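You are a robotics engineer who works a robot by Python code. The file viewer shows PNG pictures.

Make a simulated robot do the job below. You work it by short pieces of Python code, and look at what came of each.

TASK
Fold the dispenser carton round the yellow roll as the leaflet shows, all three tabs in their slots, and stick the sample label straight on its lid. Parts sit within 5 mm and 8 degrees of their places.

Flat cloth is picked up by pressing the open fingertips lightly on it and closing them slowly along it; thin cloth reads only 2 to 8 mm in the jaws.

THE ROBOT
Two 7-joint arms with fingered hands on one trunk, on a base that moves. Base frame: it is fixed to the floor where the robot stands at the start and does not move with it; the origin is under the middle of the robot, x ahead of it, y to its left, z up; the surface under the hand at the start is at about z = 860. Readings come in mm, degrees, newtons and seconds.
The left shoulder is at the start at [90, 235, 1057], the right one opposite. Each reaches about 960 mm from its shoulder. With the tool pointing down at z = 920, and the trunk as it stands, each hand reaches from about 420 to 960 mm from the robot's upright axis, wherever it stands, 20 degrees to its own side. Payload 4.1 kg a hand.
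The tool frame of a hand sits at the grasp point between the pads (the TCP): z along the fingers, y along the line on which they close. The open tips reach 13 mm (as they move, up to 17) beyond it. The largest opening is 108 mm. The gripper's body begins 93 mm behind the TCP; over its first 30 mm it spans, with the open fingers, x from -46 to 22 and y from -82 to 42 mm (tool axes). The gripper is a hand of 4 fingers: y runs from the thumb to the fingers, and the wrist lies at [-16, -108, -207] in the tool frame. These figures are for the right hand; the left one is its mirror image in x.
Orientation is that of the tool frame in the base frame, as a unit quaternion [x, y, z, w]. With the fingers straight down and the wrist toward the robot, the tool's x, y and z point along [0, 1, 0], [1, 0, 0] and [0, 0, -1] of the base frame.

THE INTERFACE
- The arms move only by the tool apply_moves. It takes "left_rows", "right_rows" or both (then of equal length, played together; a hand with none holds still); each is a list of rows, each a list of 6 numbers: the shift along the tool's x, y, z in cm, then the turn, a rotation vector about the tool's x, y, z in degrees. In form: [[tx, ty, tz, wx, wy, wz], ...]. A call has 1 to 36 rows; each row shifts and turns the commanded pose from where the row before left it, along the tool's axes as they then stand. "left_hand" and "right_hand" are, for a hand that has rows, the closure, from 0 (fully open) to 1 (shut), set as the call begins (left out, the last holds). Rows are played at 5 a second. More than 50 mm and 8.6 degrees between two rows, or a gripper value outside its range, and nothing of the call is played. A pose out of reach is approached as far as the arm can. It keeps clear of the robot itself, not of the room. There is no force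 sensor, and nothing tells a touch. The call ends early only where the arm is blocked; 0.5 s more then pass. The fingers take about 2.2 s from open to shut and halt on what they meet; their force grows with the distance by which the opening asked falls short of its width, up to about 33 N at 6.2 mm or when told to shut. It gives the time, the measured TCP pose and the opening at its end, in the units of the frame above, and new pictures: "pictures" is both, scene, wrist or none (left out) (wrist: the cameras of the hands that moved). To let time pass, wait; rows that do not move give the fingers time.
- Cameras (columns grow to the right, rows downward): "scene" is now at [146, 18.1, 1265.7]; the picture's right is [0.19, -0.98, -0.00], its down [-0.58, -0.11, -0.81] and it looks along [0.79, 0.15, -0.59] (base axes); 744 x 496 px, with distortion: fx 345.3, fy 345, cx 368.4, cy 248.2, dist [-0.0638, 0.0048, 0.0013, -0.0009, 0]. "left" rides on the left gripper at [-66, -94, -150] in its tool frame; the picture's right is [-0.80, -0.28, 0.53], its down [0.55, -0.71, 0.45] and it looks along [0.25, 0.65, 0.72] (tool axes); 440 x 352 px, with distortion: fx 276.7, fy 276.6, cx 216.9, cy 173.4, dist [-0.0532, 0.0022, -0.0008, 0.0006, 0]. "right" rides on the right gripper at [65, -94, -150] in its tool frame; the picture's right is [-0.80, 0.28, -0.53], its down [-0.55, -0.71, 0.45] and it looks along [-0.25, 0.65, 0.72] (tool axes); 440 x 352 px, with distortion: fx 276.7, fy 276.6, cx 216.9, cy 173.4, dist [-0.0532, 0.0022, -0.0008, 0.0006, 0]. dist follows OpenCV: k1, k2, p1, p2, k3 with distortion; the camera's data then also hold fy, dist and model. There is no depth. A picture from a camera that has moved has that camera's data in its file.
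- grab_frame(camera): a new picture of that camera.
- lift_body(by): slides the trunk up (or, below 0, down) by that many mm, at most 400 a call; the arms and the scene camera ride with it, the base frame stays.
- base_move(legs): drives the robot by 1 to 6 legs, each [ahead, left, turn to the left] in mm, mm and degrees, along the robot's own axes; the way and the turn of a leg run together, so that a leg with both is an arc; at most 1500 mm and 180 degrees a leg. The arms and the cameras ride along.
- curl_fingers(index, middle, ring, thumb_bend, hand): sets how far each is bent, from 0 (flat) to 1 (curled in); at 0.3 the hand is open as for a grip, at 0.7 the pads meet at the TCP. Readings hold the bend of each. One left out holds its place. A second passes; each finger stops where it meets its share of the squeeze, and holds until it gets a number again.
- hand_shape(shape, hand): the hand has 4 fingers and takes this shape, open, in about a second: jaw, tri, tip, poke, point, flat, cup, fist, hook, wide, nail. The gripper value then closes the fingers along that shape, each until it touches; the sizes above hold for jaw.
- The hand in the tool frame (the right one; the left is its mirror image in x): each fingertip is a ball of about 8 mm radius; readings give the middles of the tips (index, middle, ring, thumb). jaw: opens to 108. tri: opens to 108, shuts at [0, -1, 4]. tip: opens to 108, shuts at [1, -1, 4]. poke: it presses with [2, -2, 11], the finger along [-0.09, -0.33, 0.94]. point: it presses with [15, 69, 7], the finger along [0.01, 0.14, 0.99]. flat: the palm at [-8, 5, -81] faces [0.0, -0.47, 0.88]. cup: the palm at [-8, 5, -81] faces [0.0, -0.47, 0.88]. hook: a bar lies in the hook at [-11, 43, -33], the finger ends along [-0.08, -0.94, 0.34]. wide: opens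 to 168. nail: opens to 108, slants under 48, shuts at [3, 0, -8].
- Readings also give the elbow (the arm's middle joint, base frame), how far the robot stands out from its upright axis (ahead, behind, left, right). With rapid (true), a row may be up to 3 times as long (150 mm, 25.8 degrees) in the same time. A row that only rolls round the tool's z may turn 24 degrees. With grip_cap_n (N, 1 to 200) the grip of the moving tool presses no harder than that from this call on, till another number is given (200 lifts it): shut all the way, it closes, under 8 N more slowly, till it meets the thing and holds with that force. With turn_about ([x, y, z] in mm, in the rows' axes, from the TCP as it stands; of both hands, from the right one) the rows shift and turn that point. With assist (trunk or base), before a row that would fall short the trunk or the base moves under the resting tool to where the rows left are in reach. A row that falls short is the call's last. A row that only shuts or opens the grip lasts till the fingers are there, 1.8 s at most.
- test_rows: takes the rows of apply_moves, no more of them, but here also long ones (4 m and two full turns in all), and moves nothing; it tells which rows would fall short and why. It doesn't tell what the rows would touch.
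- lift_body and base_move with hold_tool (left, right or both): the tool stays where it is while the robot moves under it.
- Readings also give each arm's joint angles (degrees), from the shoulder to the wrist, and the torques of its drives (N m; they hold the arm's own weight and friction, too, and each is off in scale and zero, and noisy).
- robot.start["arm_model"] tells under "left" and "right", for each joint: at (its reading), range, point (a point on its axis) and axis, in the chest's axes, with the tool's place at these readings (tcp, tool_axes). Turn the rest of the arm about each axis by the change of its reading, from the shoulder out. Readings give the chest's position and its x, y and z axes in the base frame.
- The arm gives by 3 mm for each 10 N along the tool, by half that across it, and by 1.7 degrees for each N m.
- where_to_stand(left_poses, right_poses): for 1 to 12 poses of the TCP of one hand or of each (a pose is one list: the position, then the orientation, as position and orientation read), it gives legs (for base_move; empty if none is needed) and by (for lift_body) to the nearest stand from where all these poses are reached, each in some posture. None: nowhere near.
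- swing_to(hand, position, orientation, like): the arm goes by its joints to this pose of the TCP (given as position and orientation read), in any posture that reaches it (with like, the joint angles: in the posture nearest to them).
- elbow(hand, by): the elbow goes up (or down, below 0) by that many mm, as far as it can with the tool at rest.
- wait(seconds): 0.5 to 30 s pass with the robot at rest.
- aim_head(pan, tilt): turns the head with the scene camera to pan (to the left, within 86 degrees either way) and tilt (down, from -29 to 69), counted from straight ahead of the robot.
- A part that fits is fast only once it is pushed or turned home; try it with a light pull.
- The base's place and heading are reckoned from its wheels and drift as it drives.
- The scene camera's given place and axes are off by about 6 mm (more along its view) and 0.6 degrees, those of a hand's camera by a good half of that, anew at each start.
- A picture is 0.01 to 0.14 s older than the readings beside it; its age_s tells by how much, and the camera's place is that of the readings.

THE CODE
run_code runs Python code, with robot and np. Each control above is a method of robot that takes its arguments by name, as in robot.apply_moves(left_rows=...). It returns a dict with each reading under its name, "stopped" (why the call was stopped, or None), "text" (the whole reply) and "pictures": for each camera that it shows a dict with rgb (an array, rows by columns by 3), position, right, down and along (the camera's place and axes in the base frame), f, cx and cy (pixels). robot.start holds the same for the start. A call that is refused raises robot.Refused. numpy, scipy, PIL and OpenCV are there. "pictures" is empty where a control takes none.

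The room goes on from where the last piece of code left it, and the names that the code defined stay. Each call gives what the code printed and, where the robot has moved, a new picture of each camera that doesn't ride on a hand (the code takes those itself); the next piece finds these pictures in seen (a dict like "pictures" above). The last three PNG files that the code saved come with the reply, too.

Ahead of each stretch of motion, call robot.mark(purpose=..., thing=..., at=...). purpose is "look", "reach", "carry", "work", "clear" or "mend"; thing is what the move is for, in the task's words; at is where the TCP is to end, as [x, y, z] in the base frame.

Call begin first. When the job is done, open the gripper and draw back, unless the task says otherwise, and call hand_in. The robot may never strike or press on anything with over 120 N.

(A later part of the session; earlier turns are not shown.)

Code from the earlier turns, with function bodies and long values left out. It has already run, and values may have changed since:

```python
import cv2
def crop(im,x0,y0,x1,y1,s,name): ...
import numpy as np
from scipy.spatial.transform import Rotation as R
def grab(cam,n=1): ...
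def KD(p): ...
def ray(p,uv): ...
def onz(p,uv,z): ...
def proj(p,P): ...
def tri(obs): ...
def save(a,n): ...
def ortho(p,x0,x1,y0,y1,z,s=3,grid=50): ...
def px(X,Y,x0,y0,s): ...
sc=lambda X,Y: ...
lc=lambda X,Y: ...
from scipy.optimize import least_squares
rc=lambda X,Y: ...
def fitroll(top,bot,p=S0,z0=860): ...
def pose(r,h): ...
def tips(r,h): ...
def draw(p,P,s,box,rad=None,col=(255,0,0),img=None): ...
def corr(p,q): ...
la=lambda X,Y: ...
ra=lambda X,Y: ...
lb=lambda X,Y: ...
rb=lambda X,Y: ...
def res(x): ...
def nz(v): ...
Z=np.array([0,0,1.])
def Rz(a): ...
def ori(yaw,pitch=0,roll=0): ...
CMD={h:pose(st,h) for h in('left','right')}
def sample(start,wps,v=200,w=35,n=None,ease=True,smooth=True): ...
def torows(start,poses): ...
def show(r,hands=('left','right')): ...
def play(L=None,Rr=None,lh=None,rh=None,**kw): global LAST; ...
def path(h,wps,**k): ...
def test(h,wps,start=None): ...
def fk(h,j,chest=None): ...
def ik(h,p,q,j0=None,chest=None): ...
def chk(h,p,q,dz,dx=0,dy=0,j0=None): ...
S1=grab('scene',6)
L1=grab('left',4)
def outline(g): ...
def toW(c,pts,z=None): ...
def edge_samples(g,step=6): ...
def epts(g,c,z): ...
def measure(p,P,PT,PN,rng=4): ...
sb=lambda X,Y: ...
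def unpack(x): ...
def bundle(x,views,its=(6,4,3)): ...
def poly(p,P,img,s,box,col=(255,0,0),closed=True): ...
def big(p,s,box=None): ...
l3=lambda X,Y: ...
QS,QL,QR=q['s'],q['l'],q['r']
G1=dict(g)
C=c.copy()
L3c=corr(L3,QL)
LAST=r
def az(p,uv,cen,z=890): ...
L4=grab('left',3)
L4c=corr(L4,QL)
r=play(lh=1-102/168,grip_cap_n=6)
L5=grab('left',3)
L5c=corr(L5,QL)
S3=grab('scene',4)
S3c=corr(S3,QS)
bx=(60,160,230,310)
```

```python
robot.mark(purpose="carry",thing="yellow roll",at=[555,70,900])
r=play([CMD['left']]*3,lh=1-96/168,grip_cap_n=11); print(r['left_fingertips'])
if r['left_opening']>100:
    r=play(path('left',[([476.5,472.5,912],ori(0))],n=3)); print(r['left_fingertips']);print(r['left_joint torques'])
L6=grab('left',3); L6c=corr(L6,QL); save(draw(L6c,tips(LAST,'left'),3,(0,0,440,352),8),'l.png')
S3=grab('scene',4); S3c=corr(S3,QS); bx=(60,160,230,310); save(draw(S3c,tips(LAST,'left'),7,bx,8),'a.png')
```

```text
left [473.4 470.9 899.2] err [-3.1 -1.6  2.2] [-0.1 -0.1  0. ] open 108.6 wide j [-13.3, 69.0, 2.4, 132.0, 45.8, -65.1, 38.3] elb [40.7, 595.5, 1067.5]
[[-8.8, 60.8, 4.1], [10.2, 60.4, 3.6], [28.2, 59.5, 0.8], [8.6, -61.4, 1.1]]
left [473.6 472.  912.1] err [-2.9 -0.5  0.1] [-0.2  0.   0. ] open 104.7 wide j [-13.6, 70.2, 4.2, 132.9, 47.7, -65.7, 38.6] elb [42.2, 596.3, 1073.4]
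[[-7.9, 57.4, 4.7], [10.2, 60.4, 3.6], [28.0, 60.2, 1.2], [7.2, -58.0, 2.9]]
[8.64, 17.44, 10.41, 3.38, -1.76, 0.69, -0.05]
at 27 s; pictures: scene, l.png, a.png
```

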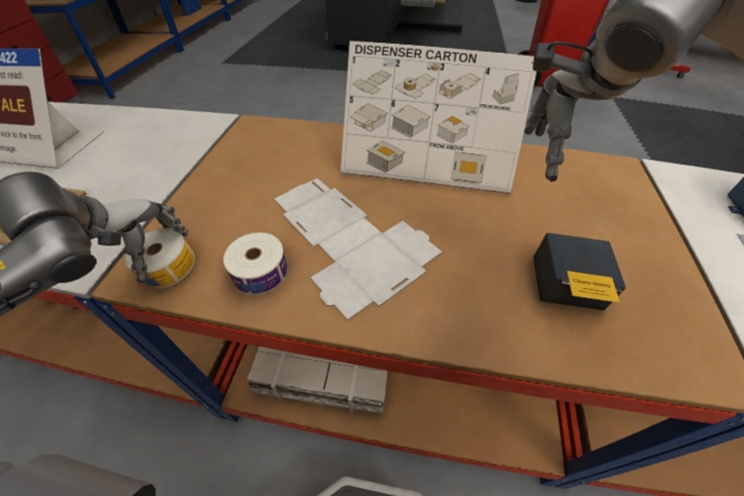

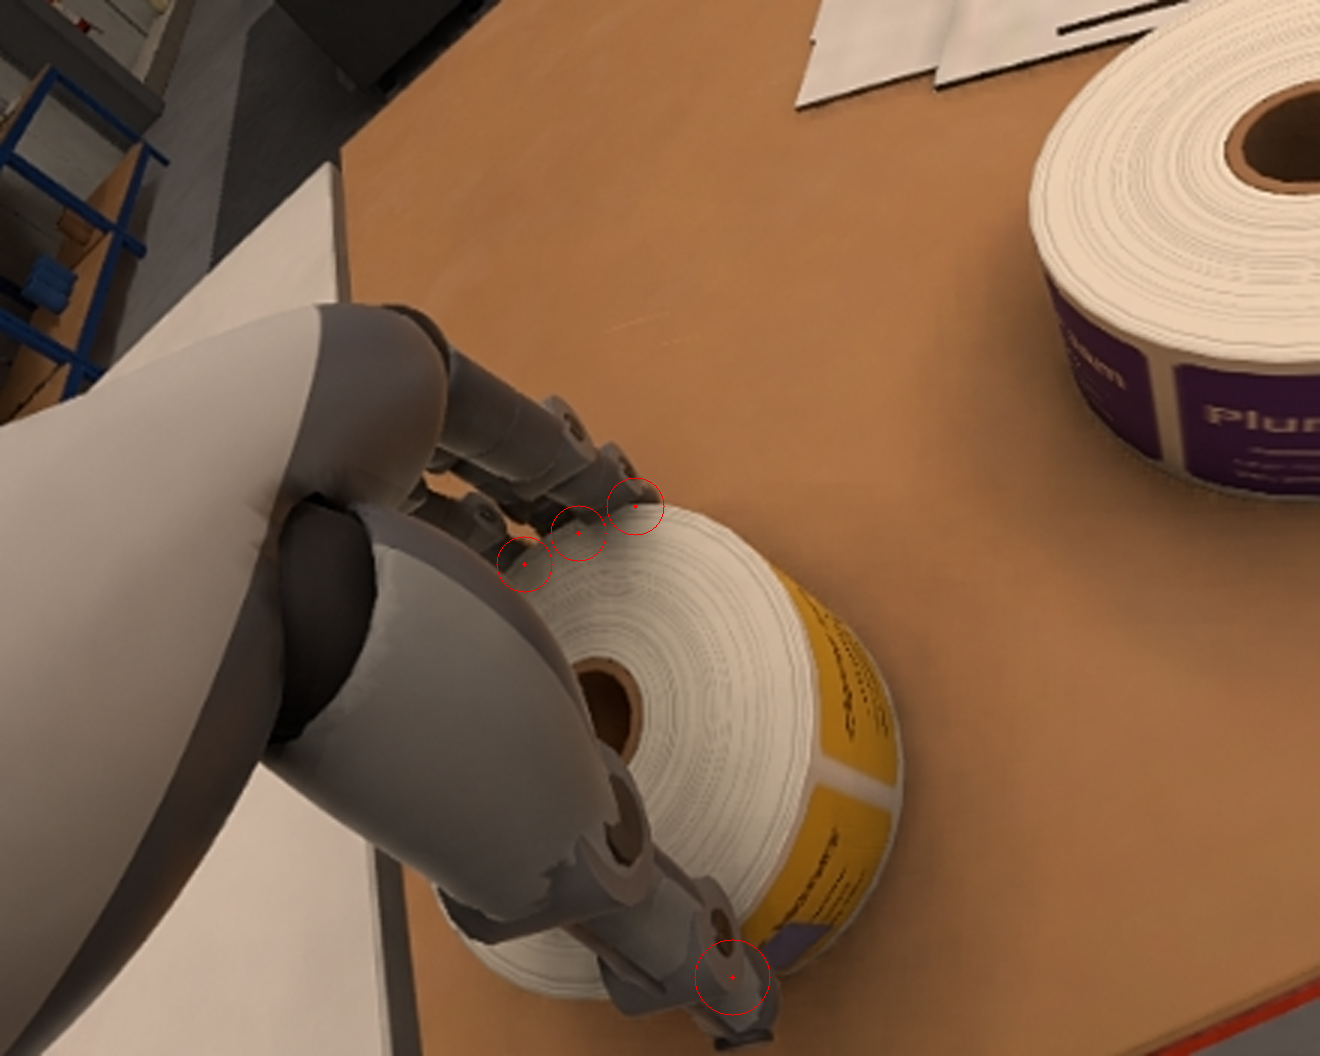

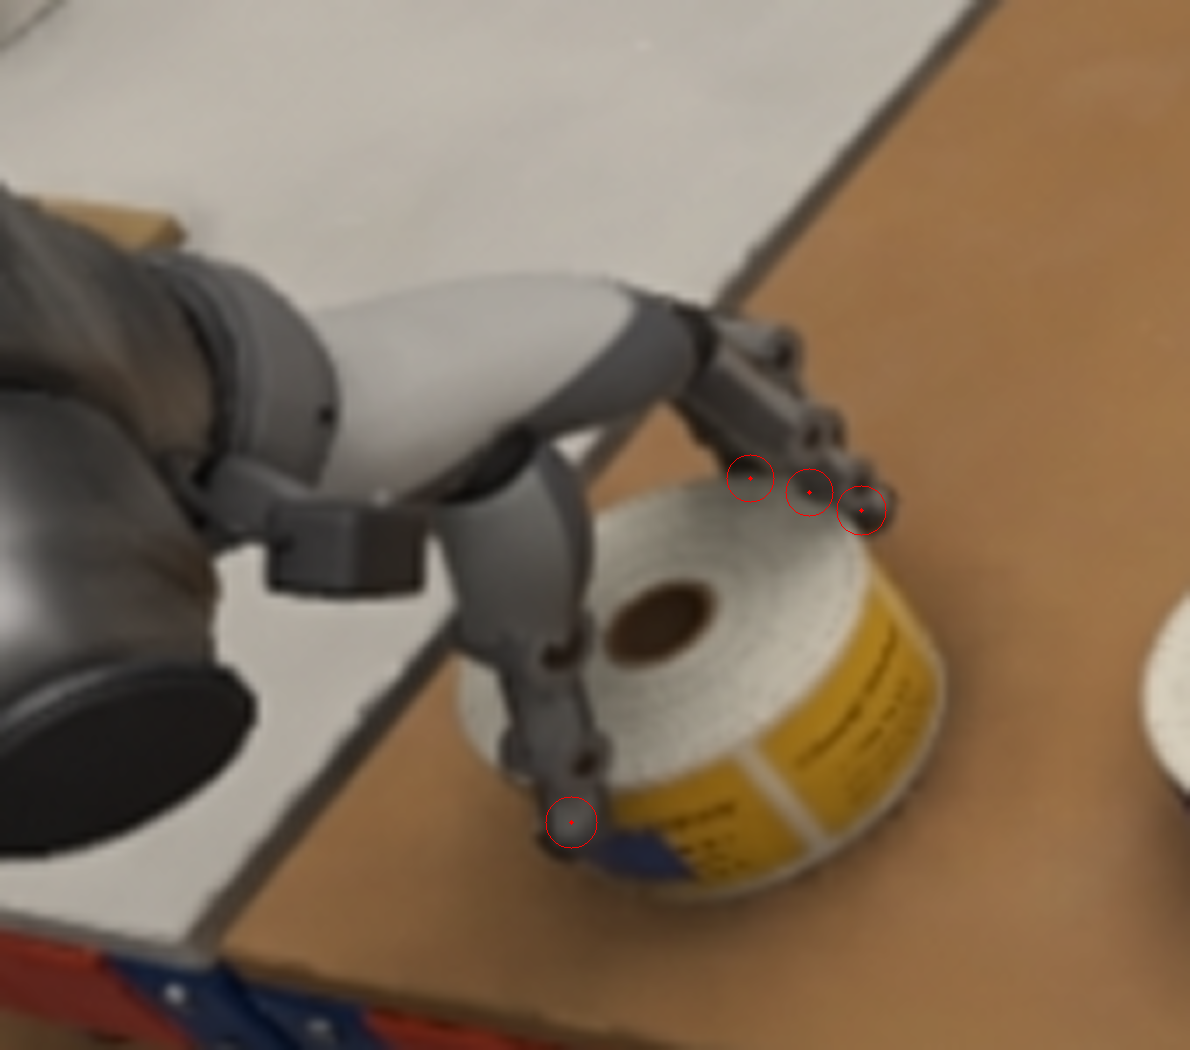

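```python
def fitdisc(obs,x0,rad=None):
    "obs: (pic, uvs, depth below top, radius or None)"
    def f(q):
        Rm=R.from_rotvec(np.radians([q[3],q[4],0])); n=Rm.apply(Z); out=[]
        for p,uv,dep,rr in obs:
            c=q[:3]-n*dep; d=ray(p,uv); t=((c-p['position'])@n)/(d@n); X=p['position']+t[:,None]*d
            out.append((np.linalg.norm(X-c,axis=1)-(rr if rr is not None else (rad or q[5])))/(np.linalg.norm(c-p['position'])/200))
        return np.concatenate(out+[[0.001*(q[5]-55)]])
    s=least_squares(f,np.r_[x0,0,0,55]); return s.x.round(1),np.abs(s.fun).max().round(2)
s7=lambda X,Y:px(X,Y,60,160,7)
topL=[l3(*a) for a in [(660,503),(720,525),(770,570),(805,640),(820,720),(812,795),(780,865),(742,912),(590,998),(520,985),(460,940),(570,525),(520,565)]]
holeL=[l3(*a) for a in [(595,657),(625,672),(641,705),(638,740)]]
topS=[s7(*a) for a in [(620,790),(700,765),(780,715),(840,650),(868,580),(850,520),(700,484),(610,510),(458,690),(480,745)]]
holeS=[s7(*a) for a in [(603,640),(630,668),(690,648),(717,603),(690,579),(630,600)]]
print(fitdisc([(L6c,topL,0,None),(L6c,holeL,0,15.8),(S3c,topS,0,None),(S3c,holeS,0,15.8)],[475,483,920]))
print(tips(LAST,'left').round(1))
```

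```text
(array([477.3, 493.2, 911.1,  -2.5,  -1.4,  57. ]), np.float64(1.62))
[[531.  464.1 907.4]
 [534.  482.2 908.5]
 [533.8 500.  910.8]
 [415.6 479.2 909.2]]
at 27 s; pictures: none, as the robot has not moved
```

```python
def circ(p,uv,z,r=None):
    a=onz(p,uv,z); s=least_squares(lambda q:np.hypot(a[:,0]-q[0],a[:,1]-q[1])-(r or q[2]),[*a.mean(0)[:2],r or 50]); return s.x.round(1),np.abs(s.fun).max().round(2)
topL5=[l3(*a) for a in [(650,477),(710,490),(770,540),(800,600),(814,680),(805,760),(775,840),(730,905),(570,497),(520,530)]]
for zz in(912,915,918,921,925):
    print(zz,circ(L5c,topL5,zz),circ(L6c,topL,zz),circ(S3c,topS,zz), onz(S3c,[s7(683,628),s7(661,622)],zz)[:,:2].round(1).tolist())
print(fitdisc([(L6c,topL,0,None),(L6c,holeL,0,15.8)],[475,483,920],rad=54.6))
save(big(L6,5,(130,140,330,352)),'l.png')
```

```text
912 (array([475.5, 487.2,  56. ]), np.float64(0.7)) (array([477.3, 492.5,  56.8]), np.float64(1.54)) (array([477.8, 490.5,  54.2]), np.float64(2.02)) [[478.2, 485.0], [478.9, 492.3]]
915 (array([473.5, 485.4,  54.8]), np.float64(0.69)) (array([475.4, 490.8,  55.7]), np.float64(1.51)) (array([475.7, 487.6,  53.8]), np.float64(2.01)) [[476.1, 482.1], [476.8, 489.4]]
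918 (array([471.4, 483.7,  53.6]), np.float64(0.67)) (array([473.5, 489.1,  54.6]), np.float64(1.48)) (array([473.7, 484.7,  53.5]), np.float64(2.0)) [[474.0, 479.2], [474.8, 486.5]]
921 (array([469.4, 482. ,  52.3]), np.float64(0.66)) (array([471.6, 487.5,  53.5]), np.float64(1.44)) (array([471.6, 481.7,  53.2]), np.float64(1.99)) [[472.0, 476.3], [472.7, 483.5]]
925 (array([466.7, 479.6,  50.7]), np.float64(0.64)) (array([469. , 485.2,  52. ]), np.float64(1.4)) (array([468.9, 477.8,  52.7]), np.float64(1.97)) [[469.2, 472.4], [470.0, 479.6]]
(array([473. , 489.9, 917.6,  -2.2,  -1.7,  55. ]), np.float64(1.62))
at 27 s; pictures: l.png
```

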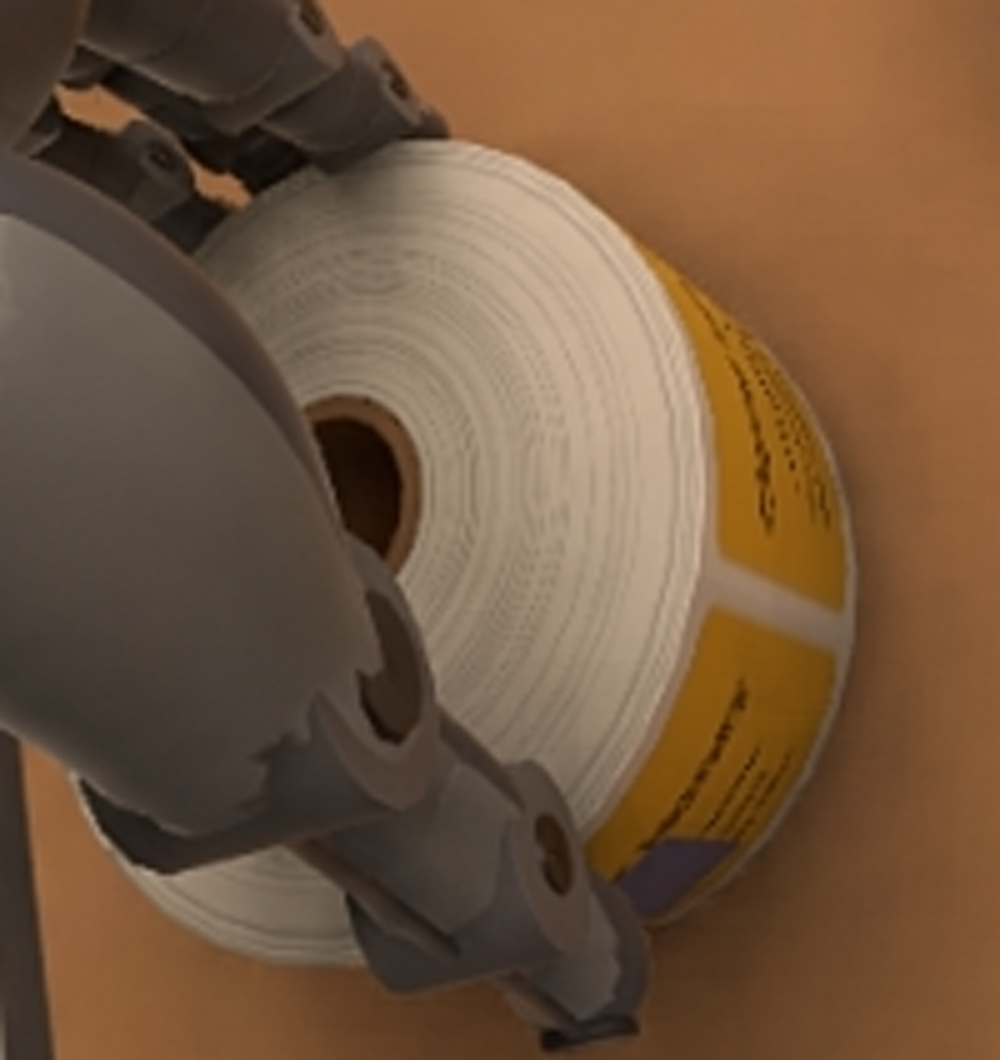

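```python
robot.mark(purpose="mend",thing="yellow roll",at=[474,478,907])
r=play(path('left',[([476.5,472.5,906],ori(0))],n=2))
r=play([CMD['left']]*3,lh=1-122/168); print(r['left_fingertips'])
L6=grab('left',3); L6c=corr(L6,QL); save(draw(L6c,tips(LAST,'left'),3,(0,0,440,352),8),'l.png')
S3=grab('scene',4); S3c=corr(S3,QS); bx=(60,160,230,310); save(draw(S3c,tips(LAST,'left'),7,bx,8),'a.png')
print(r['left_joint torques'])
```

```text
left [475.9 470.6 910.3] err [-0.6 -1.9  4.3] [0.  0.3 0.1] open 107.8 wide j [-12.9, 70.2, 3.3, 132.5, 47.4, -66.0, 38.7] elb [43.7, 600.8, 1072.4]
left [474.9 470.7 907. ] err [-1.6 -1.8  1. ] [-0.1 -0.1  0. ] open 123.2 wide j [-13.3, 69.7, 3.3, 132.6, 46.8, -65.5, 38.5] elb [41.5, 600.1, 1068.0]
[[-8.6, 68.4, -0.3], [10.4, 68.0, 1.1], [28.0, 68.9, -3.2], [8.2, -68.2, -2.9]]
[6.87, 16.26, 8.65, 2.97, -1.38, 0.38, -0.11]
at 29 s; pictures: scene, l.png, a.png
```

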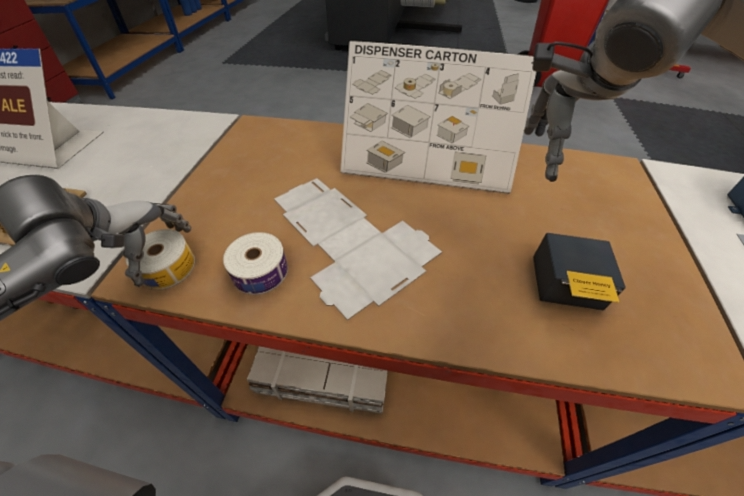

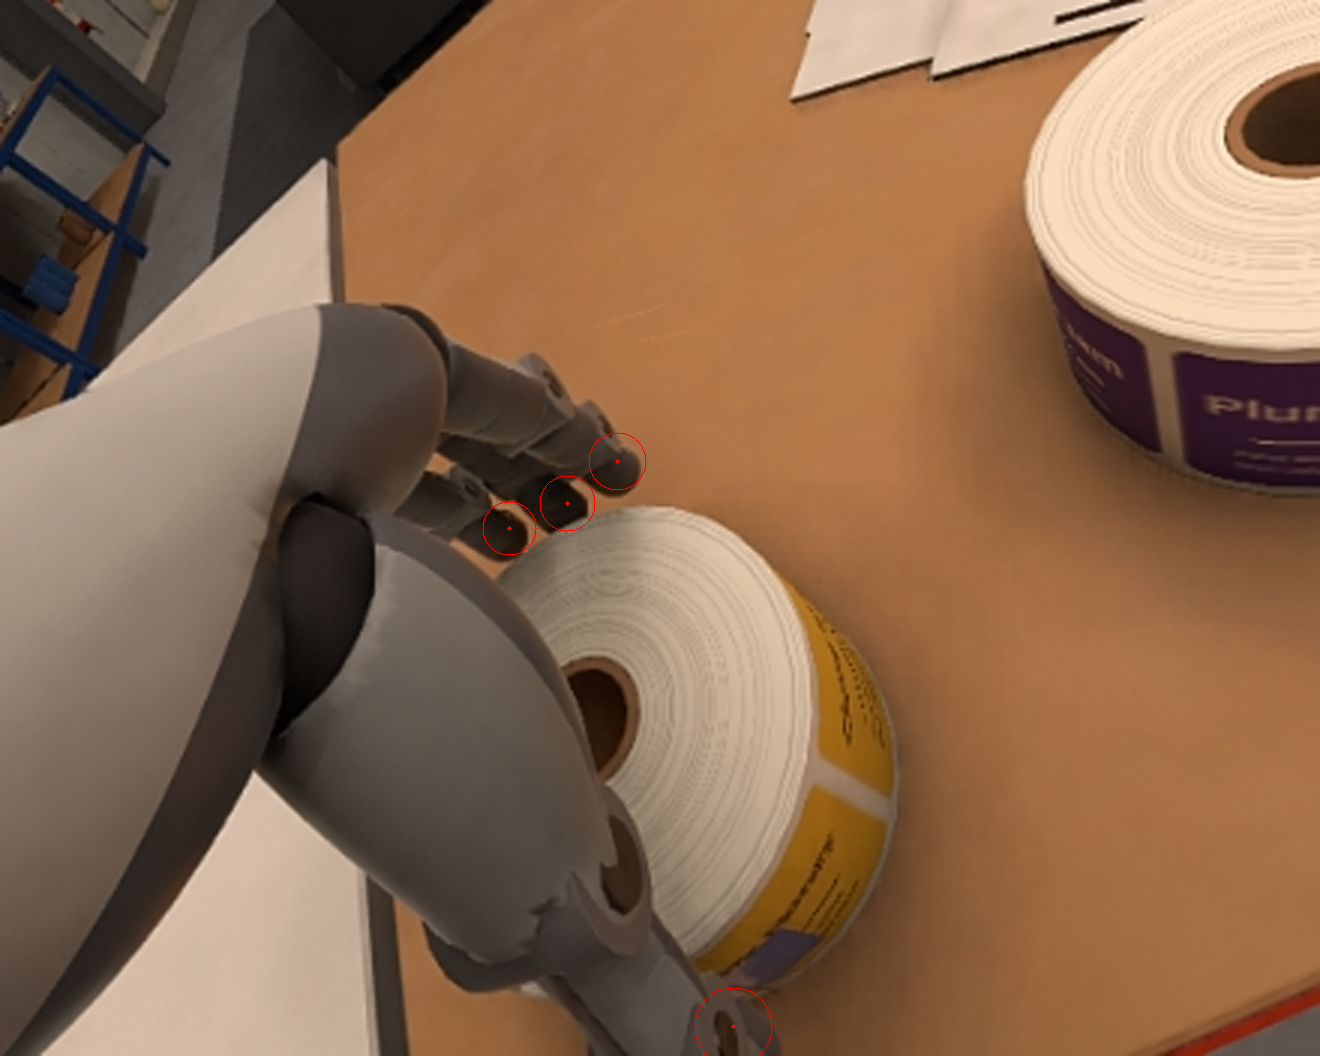

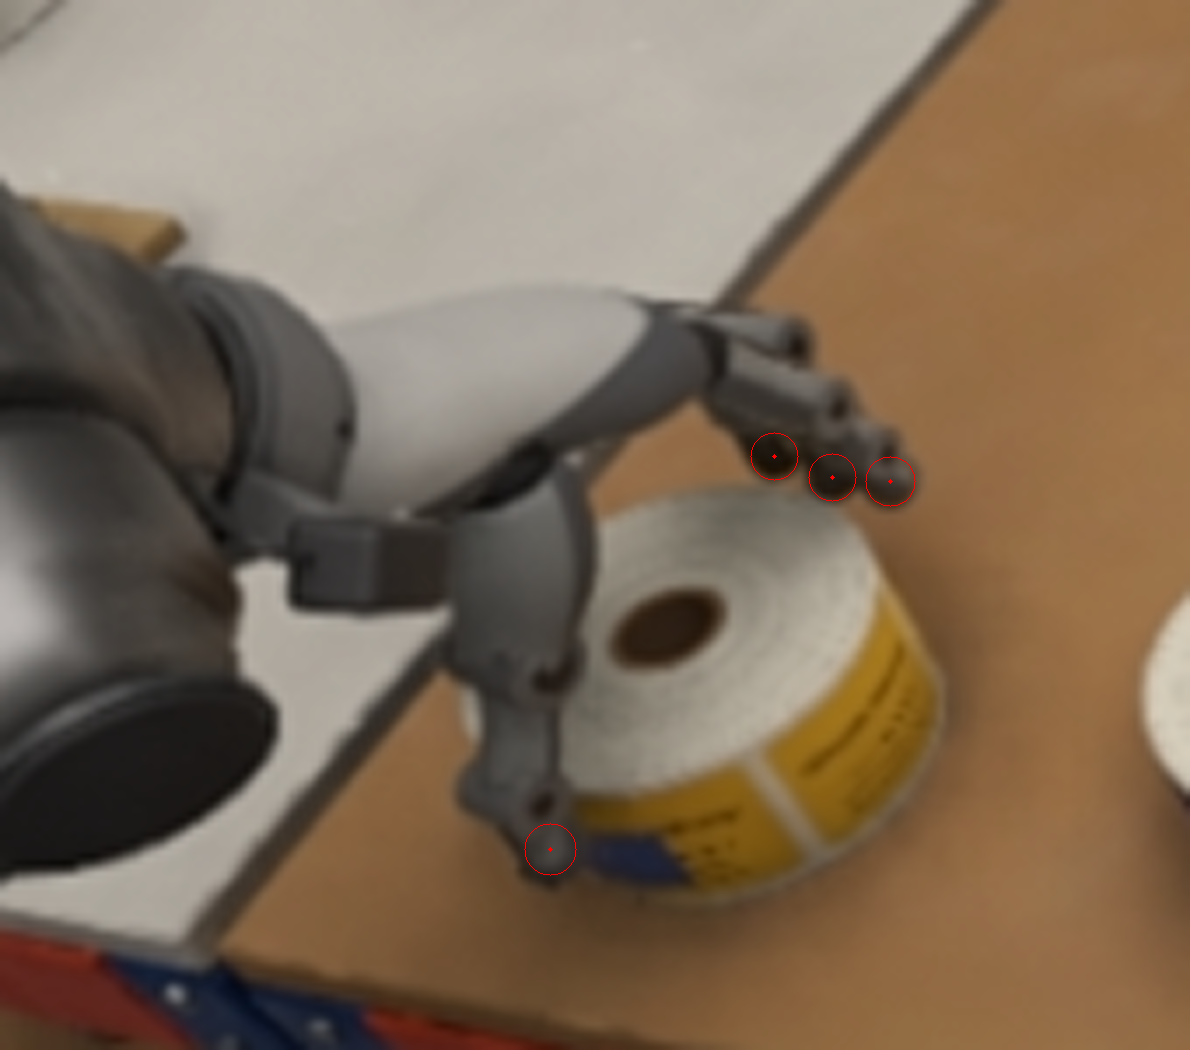

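```python
topL=[l3(*a) for a in [(655,506),(720,525),(770,570),(802,640),(813,720),(808,795),(780,865),(742,918),(705,950),(580,520),(525,555)]]
cc,e=circ(L6c,topL,915); print(cc,e)
r=play(path('left',[([cc[0]+1.5,cc[1]-9+1,907],ori(0))],n=2),lh=1-114/168)
r=play([CMD['left']]*4,lh=1-96/168,grip_cap_n=16); print(r['left_fingertips'])
if r['left_opening']>100:
    r=play(path('left',[(CMD['left'][0]+[0,0,16],ori(0))],n=4)); print(r['left_fingertips']);print(r['left_joint torques'])
L7=grab('left',3); L7c=corr(L7,QL); save(draw(L7c,tips(LAST,'left'),3,(0,0,440,352),8),'l.png')
S3=grab('scene',4); S3c=corr(S3,QS); bx=(60,160,230,310); save(draw(S3c,tips(LAST,'left'),7,bx,8),'a.png')
```

```text
[471.4 490.1  55.2] 0.86
left [471.2 481.4 907.7] err [-1.7 -0.7  0.7] [-0.1 -0.1  0. ] open 115.0 wide j [-15.1, 70.1, 5.3, 131.9, 48.1, -64.3, 37.1] elb [34.2, 598.6, 1072.5]
left [470.9 481.5 907.9] err [-2.  -0.6  0.9] [-0.2 -0.2  0. ] open 107.2 wide j [-15.2, 70.0, 5.3, 131.9, 48.0, -64.3, 37.0] elb [34.2, 598.6, 1072.5]
[[-8.2, 62.0, 3.2], [10.3, 63.1, 2.9], [27.8, 58.7, -0.1], [7.1, -58.5, 3.3]]
left [470.9 481.8 925.3] err [-2.  -0.3  2.3] [-0.2 -0.1  0. ] open 106.5 wide j [-15.2, 71.6, 7.5, 132.9, 50.4, -65.5, 37.6] elb [34.7, 602.8, 1085.9]
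[[-8.2, 62.0, 3.2], [9.8, 62.0, 3.9], [27.8, 58.7, -0.1], [7.1, -58.5, 3.3]]
[8.31, 16.58, 10.22, 2.72, -1.89, 0.78, -0.09]
at 33 s; pictures: scene, l.png, a.png
```

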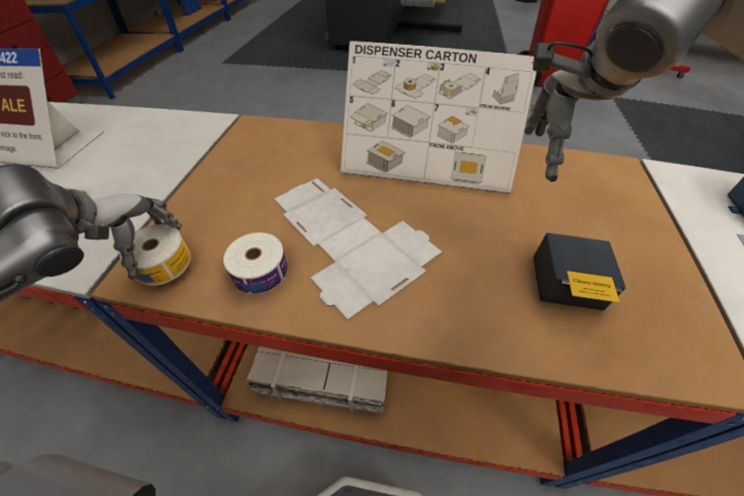

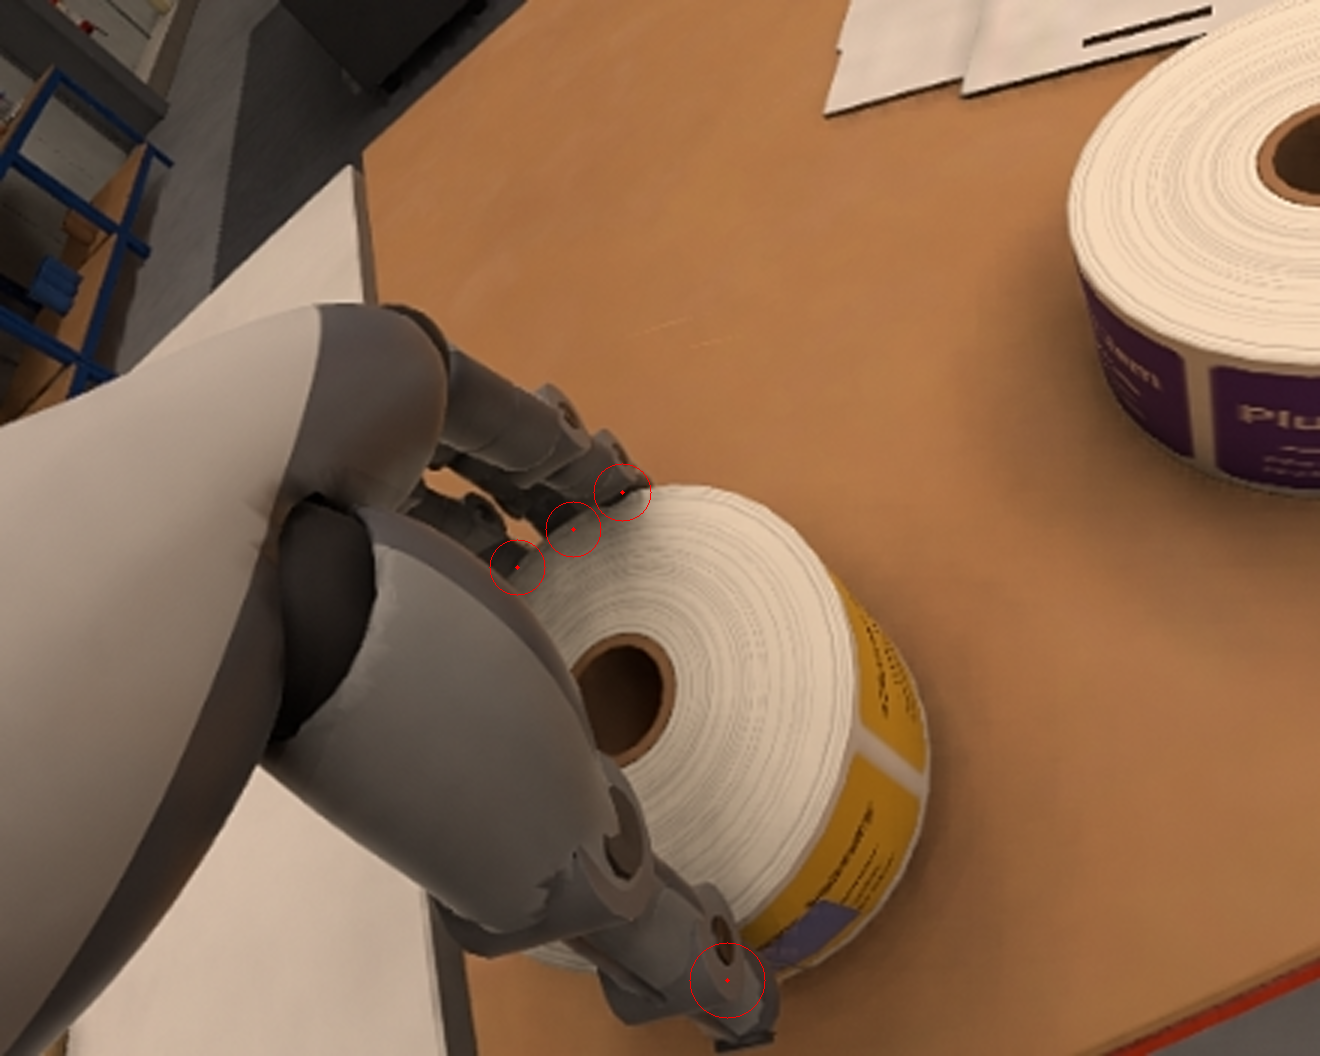

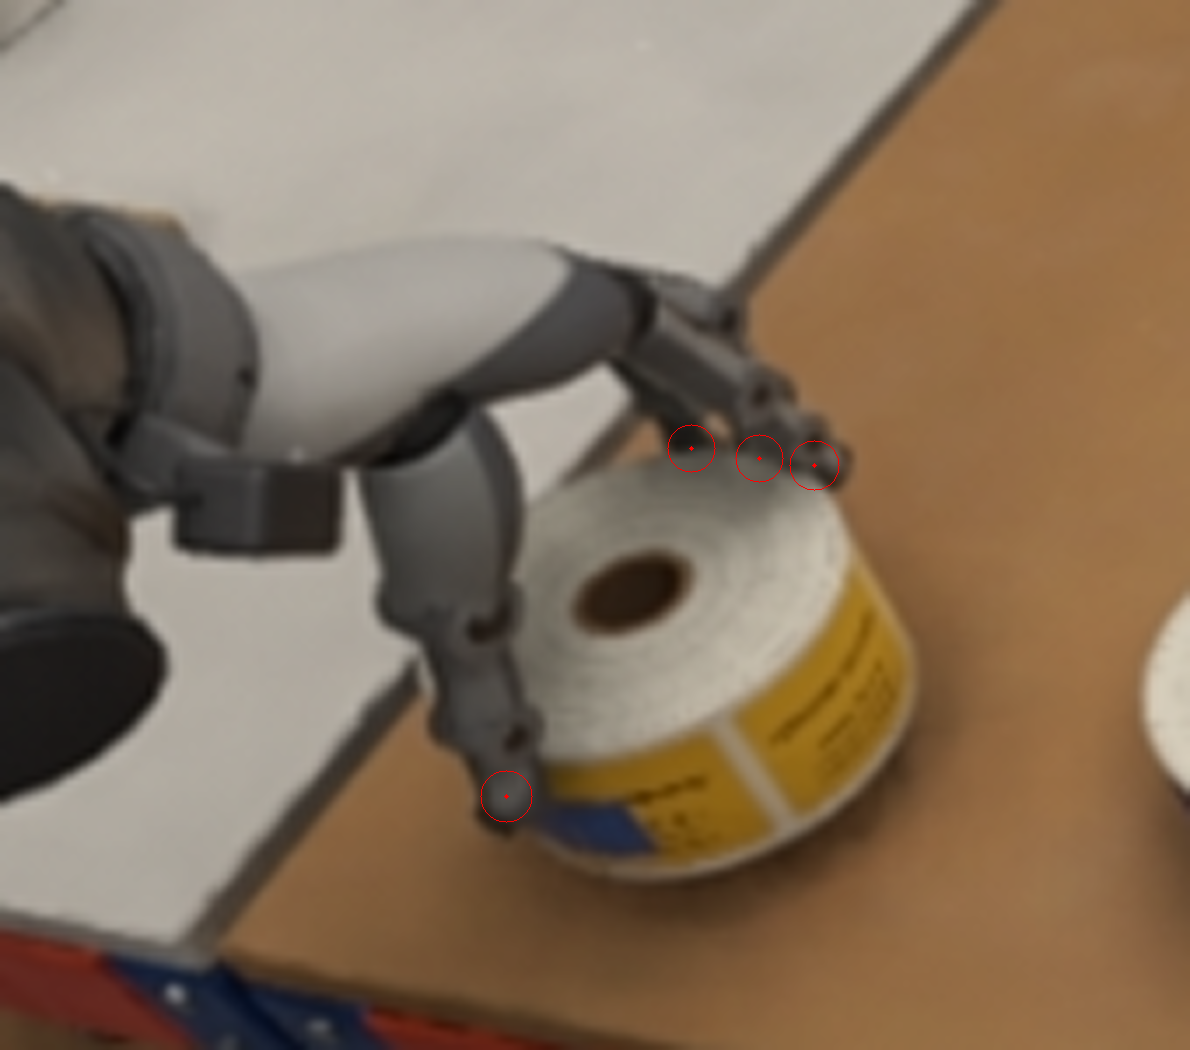

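```python
r=robot.wait(seconds=1.0); LAST=r
L8=grab('left',3); L8c=corr(L8,QL)
def shift(a,b,box):
    x0,y0,x1,y1=box
    A=cv2.cvtColor(a['rgb'],cv2.COLOR_RGB2GRAY).astype(np.float32);B=cv2.cvtColor(b['rgb'],cv2.COLOR_RGB2GRAY).astype(np.float32)
    W=np.array([[1,0,x0],[0,1,y0]],np.float32)
    cc,W=cv2.findTransformECC(A[y0:y1,x0:x1],B,W,cv2.MOTION_TRANSLATION,(3,100,1e-5),None,3); return (W[:,2]-[x0,y0]).round(2),round(cc,3)
print(shift(L7,L8,(205,205,232,245)),shift(L7,L8,(275,225,303,275)))
topL=[l3(*a) for a in [(690,485),(750,503),(800,540),(835,600),(855,680),(852,750),(825,825),(785,880),(745,915),(580,520),(535,555),(580,968)]]
holeL=[l3(*a) for a in [(630,632),(660,648),(676,688),(662,738),(630,762),(590,648)]]
ft=fitdisc([(L7c,topL,0,None),(L7c,holeL,0,15.8)],[472,490,930],rad=55); print(ft)
botL=[l3(*a) for a in [(930,770),(915,845),(870,912),(820,955),(922,715)]]
for hh in(50,52,54): print(hh,fitdisc([(L7c,topL,0,None),(L7c,holeL,0,15.8),(L7c,botL,hh,None)],[472,490,930],rad=55))
```

```text
(array([0.06, 0.02]), 1.0) (array([0.06, 0.05]), 0.999)
(array([4.728e+02, 4.901e+02, 9.286e+02, 1.500e+00, 3.000e-01, 5.500e+01]), np.float64(1.2))
50 (array([4.725e+02, 4.899e+02, 9.289e+02, 6.000e-01, 4.000e-01, 5.500e+01]), np.float64(1.24))
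52 (array([4.729e+02, 4.901e+02, 9.284e+02, 8.000e-01, 1.000e-01, 5.500e+01]), np.float64(1.23))
54 (array([ 4.732e+02,  4.903e+02,  9.279e+02,  1.100e+00, -2.000e-01,
        5.500e+01]), np.float64(1.2))
at 34 s; pictures: scene
```

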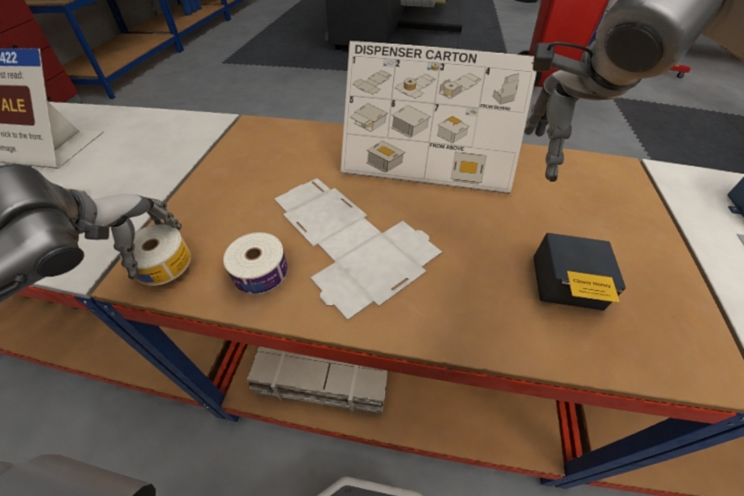

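```python
off=np.array([8.3,1.9,-3.3])
qP=ori(-39.5)
tgt=np.array([C[0],C[1],0])-qP.apply(off); tgt[2]=928
robot.mark(purpose="carry",thing="yellow roll",at=[float(tgt[0]),float(tgt[1]),912])
wps=[([476,465,975],ori(-2)),([495,380,990],ori(-10)),([535,170,985],ori(-30)),(tgt+[0,8,22],ori(-38)),(tgt,qP)]
r=play(path('left',wps,v=140)); print(r['left_fingertips'])
L9=grab('left',4); L9c=corr(L9,QL); bx=(0,0,440,352); print(shift(L8,L9,(205,205,232,245)))
save(poly(L9c,toW(C,outline(G1),864.5),big(L9,3),3,bx),'l.png')
S4=grab('scene',4); S4c=corr(S4,QS); bx=(250,160,470,340); save(poly(S4c,toW(C,outline(G1),864.5),draw(S4c,tips(LAST,'left'),6,bx,8),6,bx),'a.png')
```

```text
left [551.5  71.4 930.8] err [-2.4  0.7  2.8] [0.2 0.2 0.2] open 95.5 wide j [42.7, 41.5, -48.5, 130.1, 41.2, -81.9, 39.7] elb [341.9, 440.3, 1013.2]
[[-8.7, 55.2, 4.6], [9.6, 55.2, 4.5], [28.4, 55.9, 0.4], [6.0, -52.4, 2.7]]
(array([ 11.98, -16.27]), 0.655)
at 39 s; pictures: scene, l.png, a.png
```

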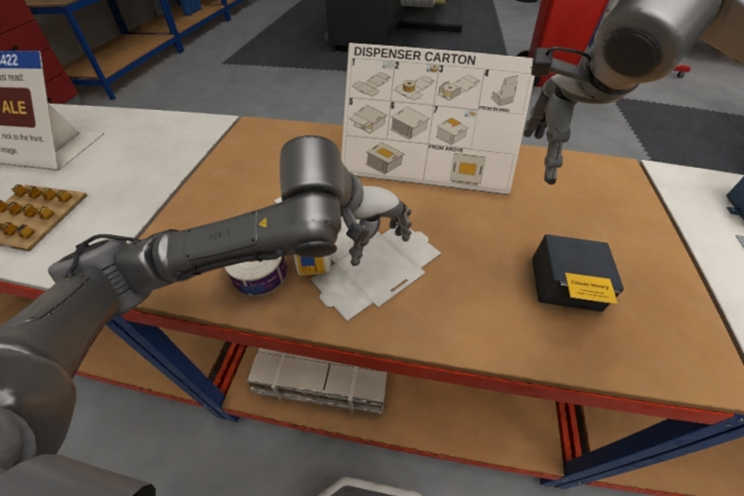

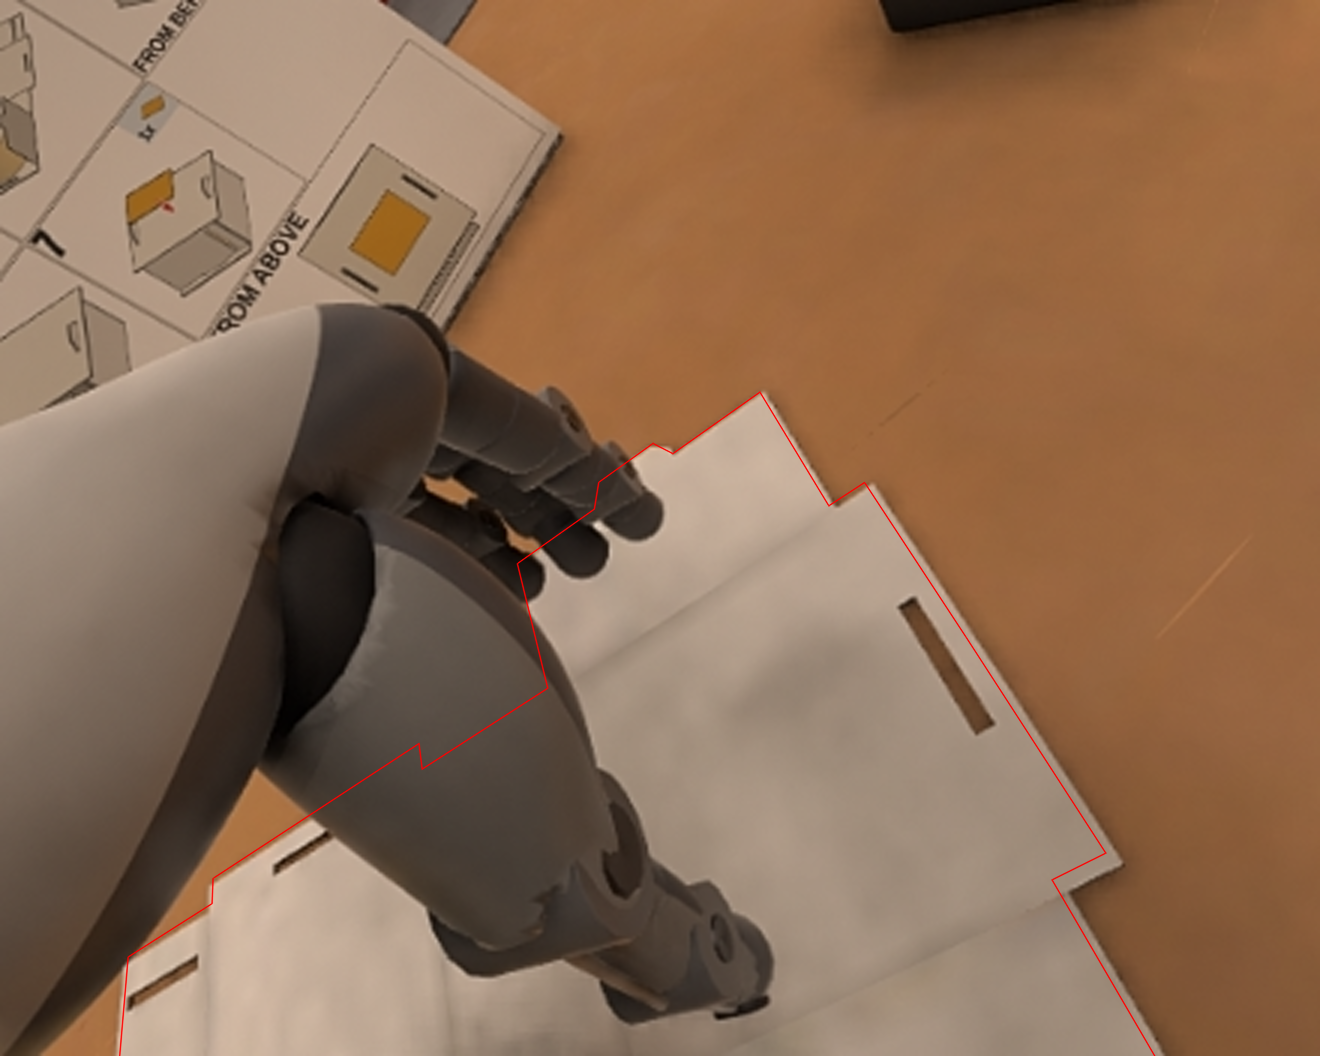

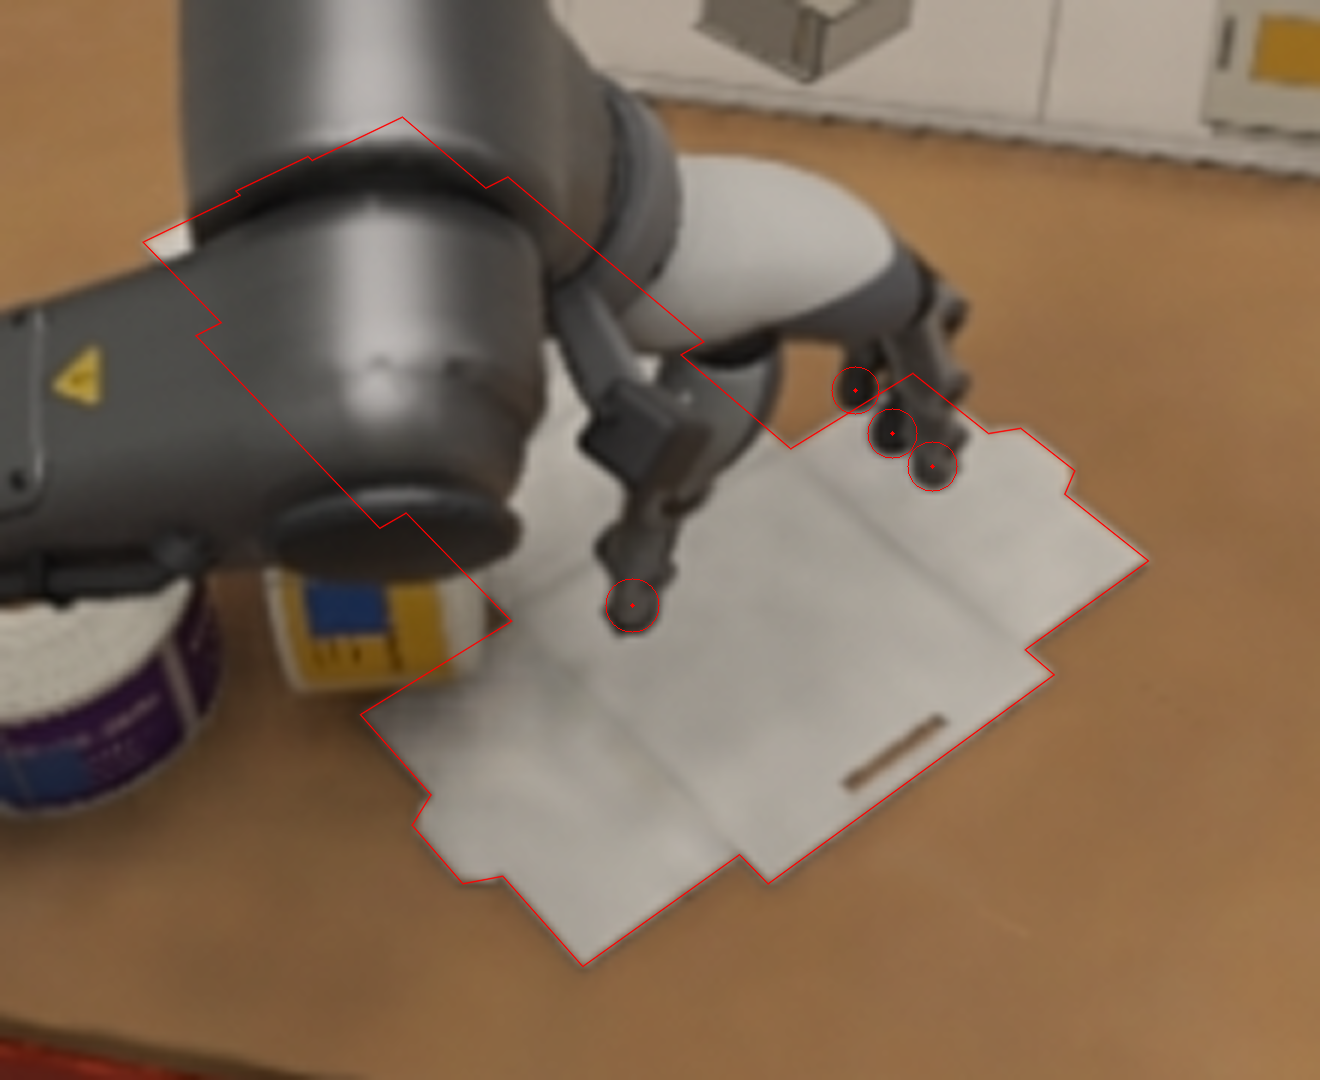

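```python
print(onz(S4c,[px(300,690,250,160,6),px(480,672,250,160,6)],885))
robot.mark(purpose="mend",thing="yellow roll",at=[550,200,950])
test('left',[([556,90,1000],ori(-45)),([555,190,1030],ori(-85)),([555,200,950],ori(-85))])
r=play(path('left',[([556,85,1000],ori(-45)),([556,170,1035],ori(-80))],v=180),lh=1-108/168)
r=robot.hand_shape(shape="jaw",hand="left"); LAST=r
L9=grab('left',4); L9c=corr(L9,QL); bx=(0,0,440,352)
save(poly(L9c,toW(C,outline(G1),864.5),big(L9,3),3,bx),'l.png')
S4=grab('scene',4); S4c=corr(S4,QS); bx=(210,150,450,340); save(poly(S4c,toW(C,outline(G1),864.5),draw(S4c,tips(LAST,'left'),6,bx,8),6,bx),'a.png')
```

```text
[[496.09626451 211.2996908  885.        ]
 [513.41817984 158.4052429  885.        ]]
every row is in reach
left fingertips at the last pose, as now bent (base frame): [[549.0, 143.0, 946.0], [568.0, 145.0, 947.0], [586.0, 146.0, 951.0], [555.0, 252.0, 948.0]]
left [ 553.1  170.5 1037. ] err [-2.9  0.5  2. ] [-0.1 -0.   0.1] open 109.5 wide j [49.6, 57.8, -28.6, 122.3, 95.2, -79.5, -13.2] elb [333.8, 516.3, 1112.6]
at 43 s; pictures: scene, l.png, a.png
```

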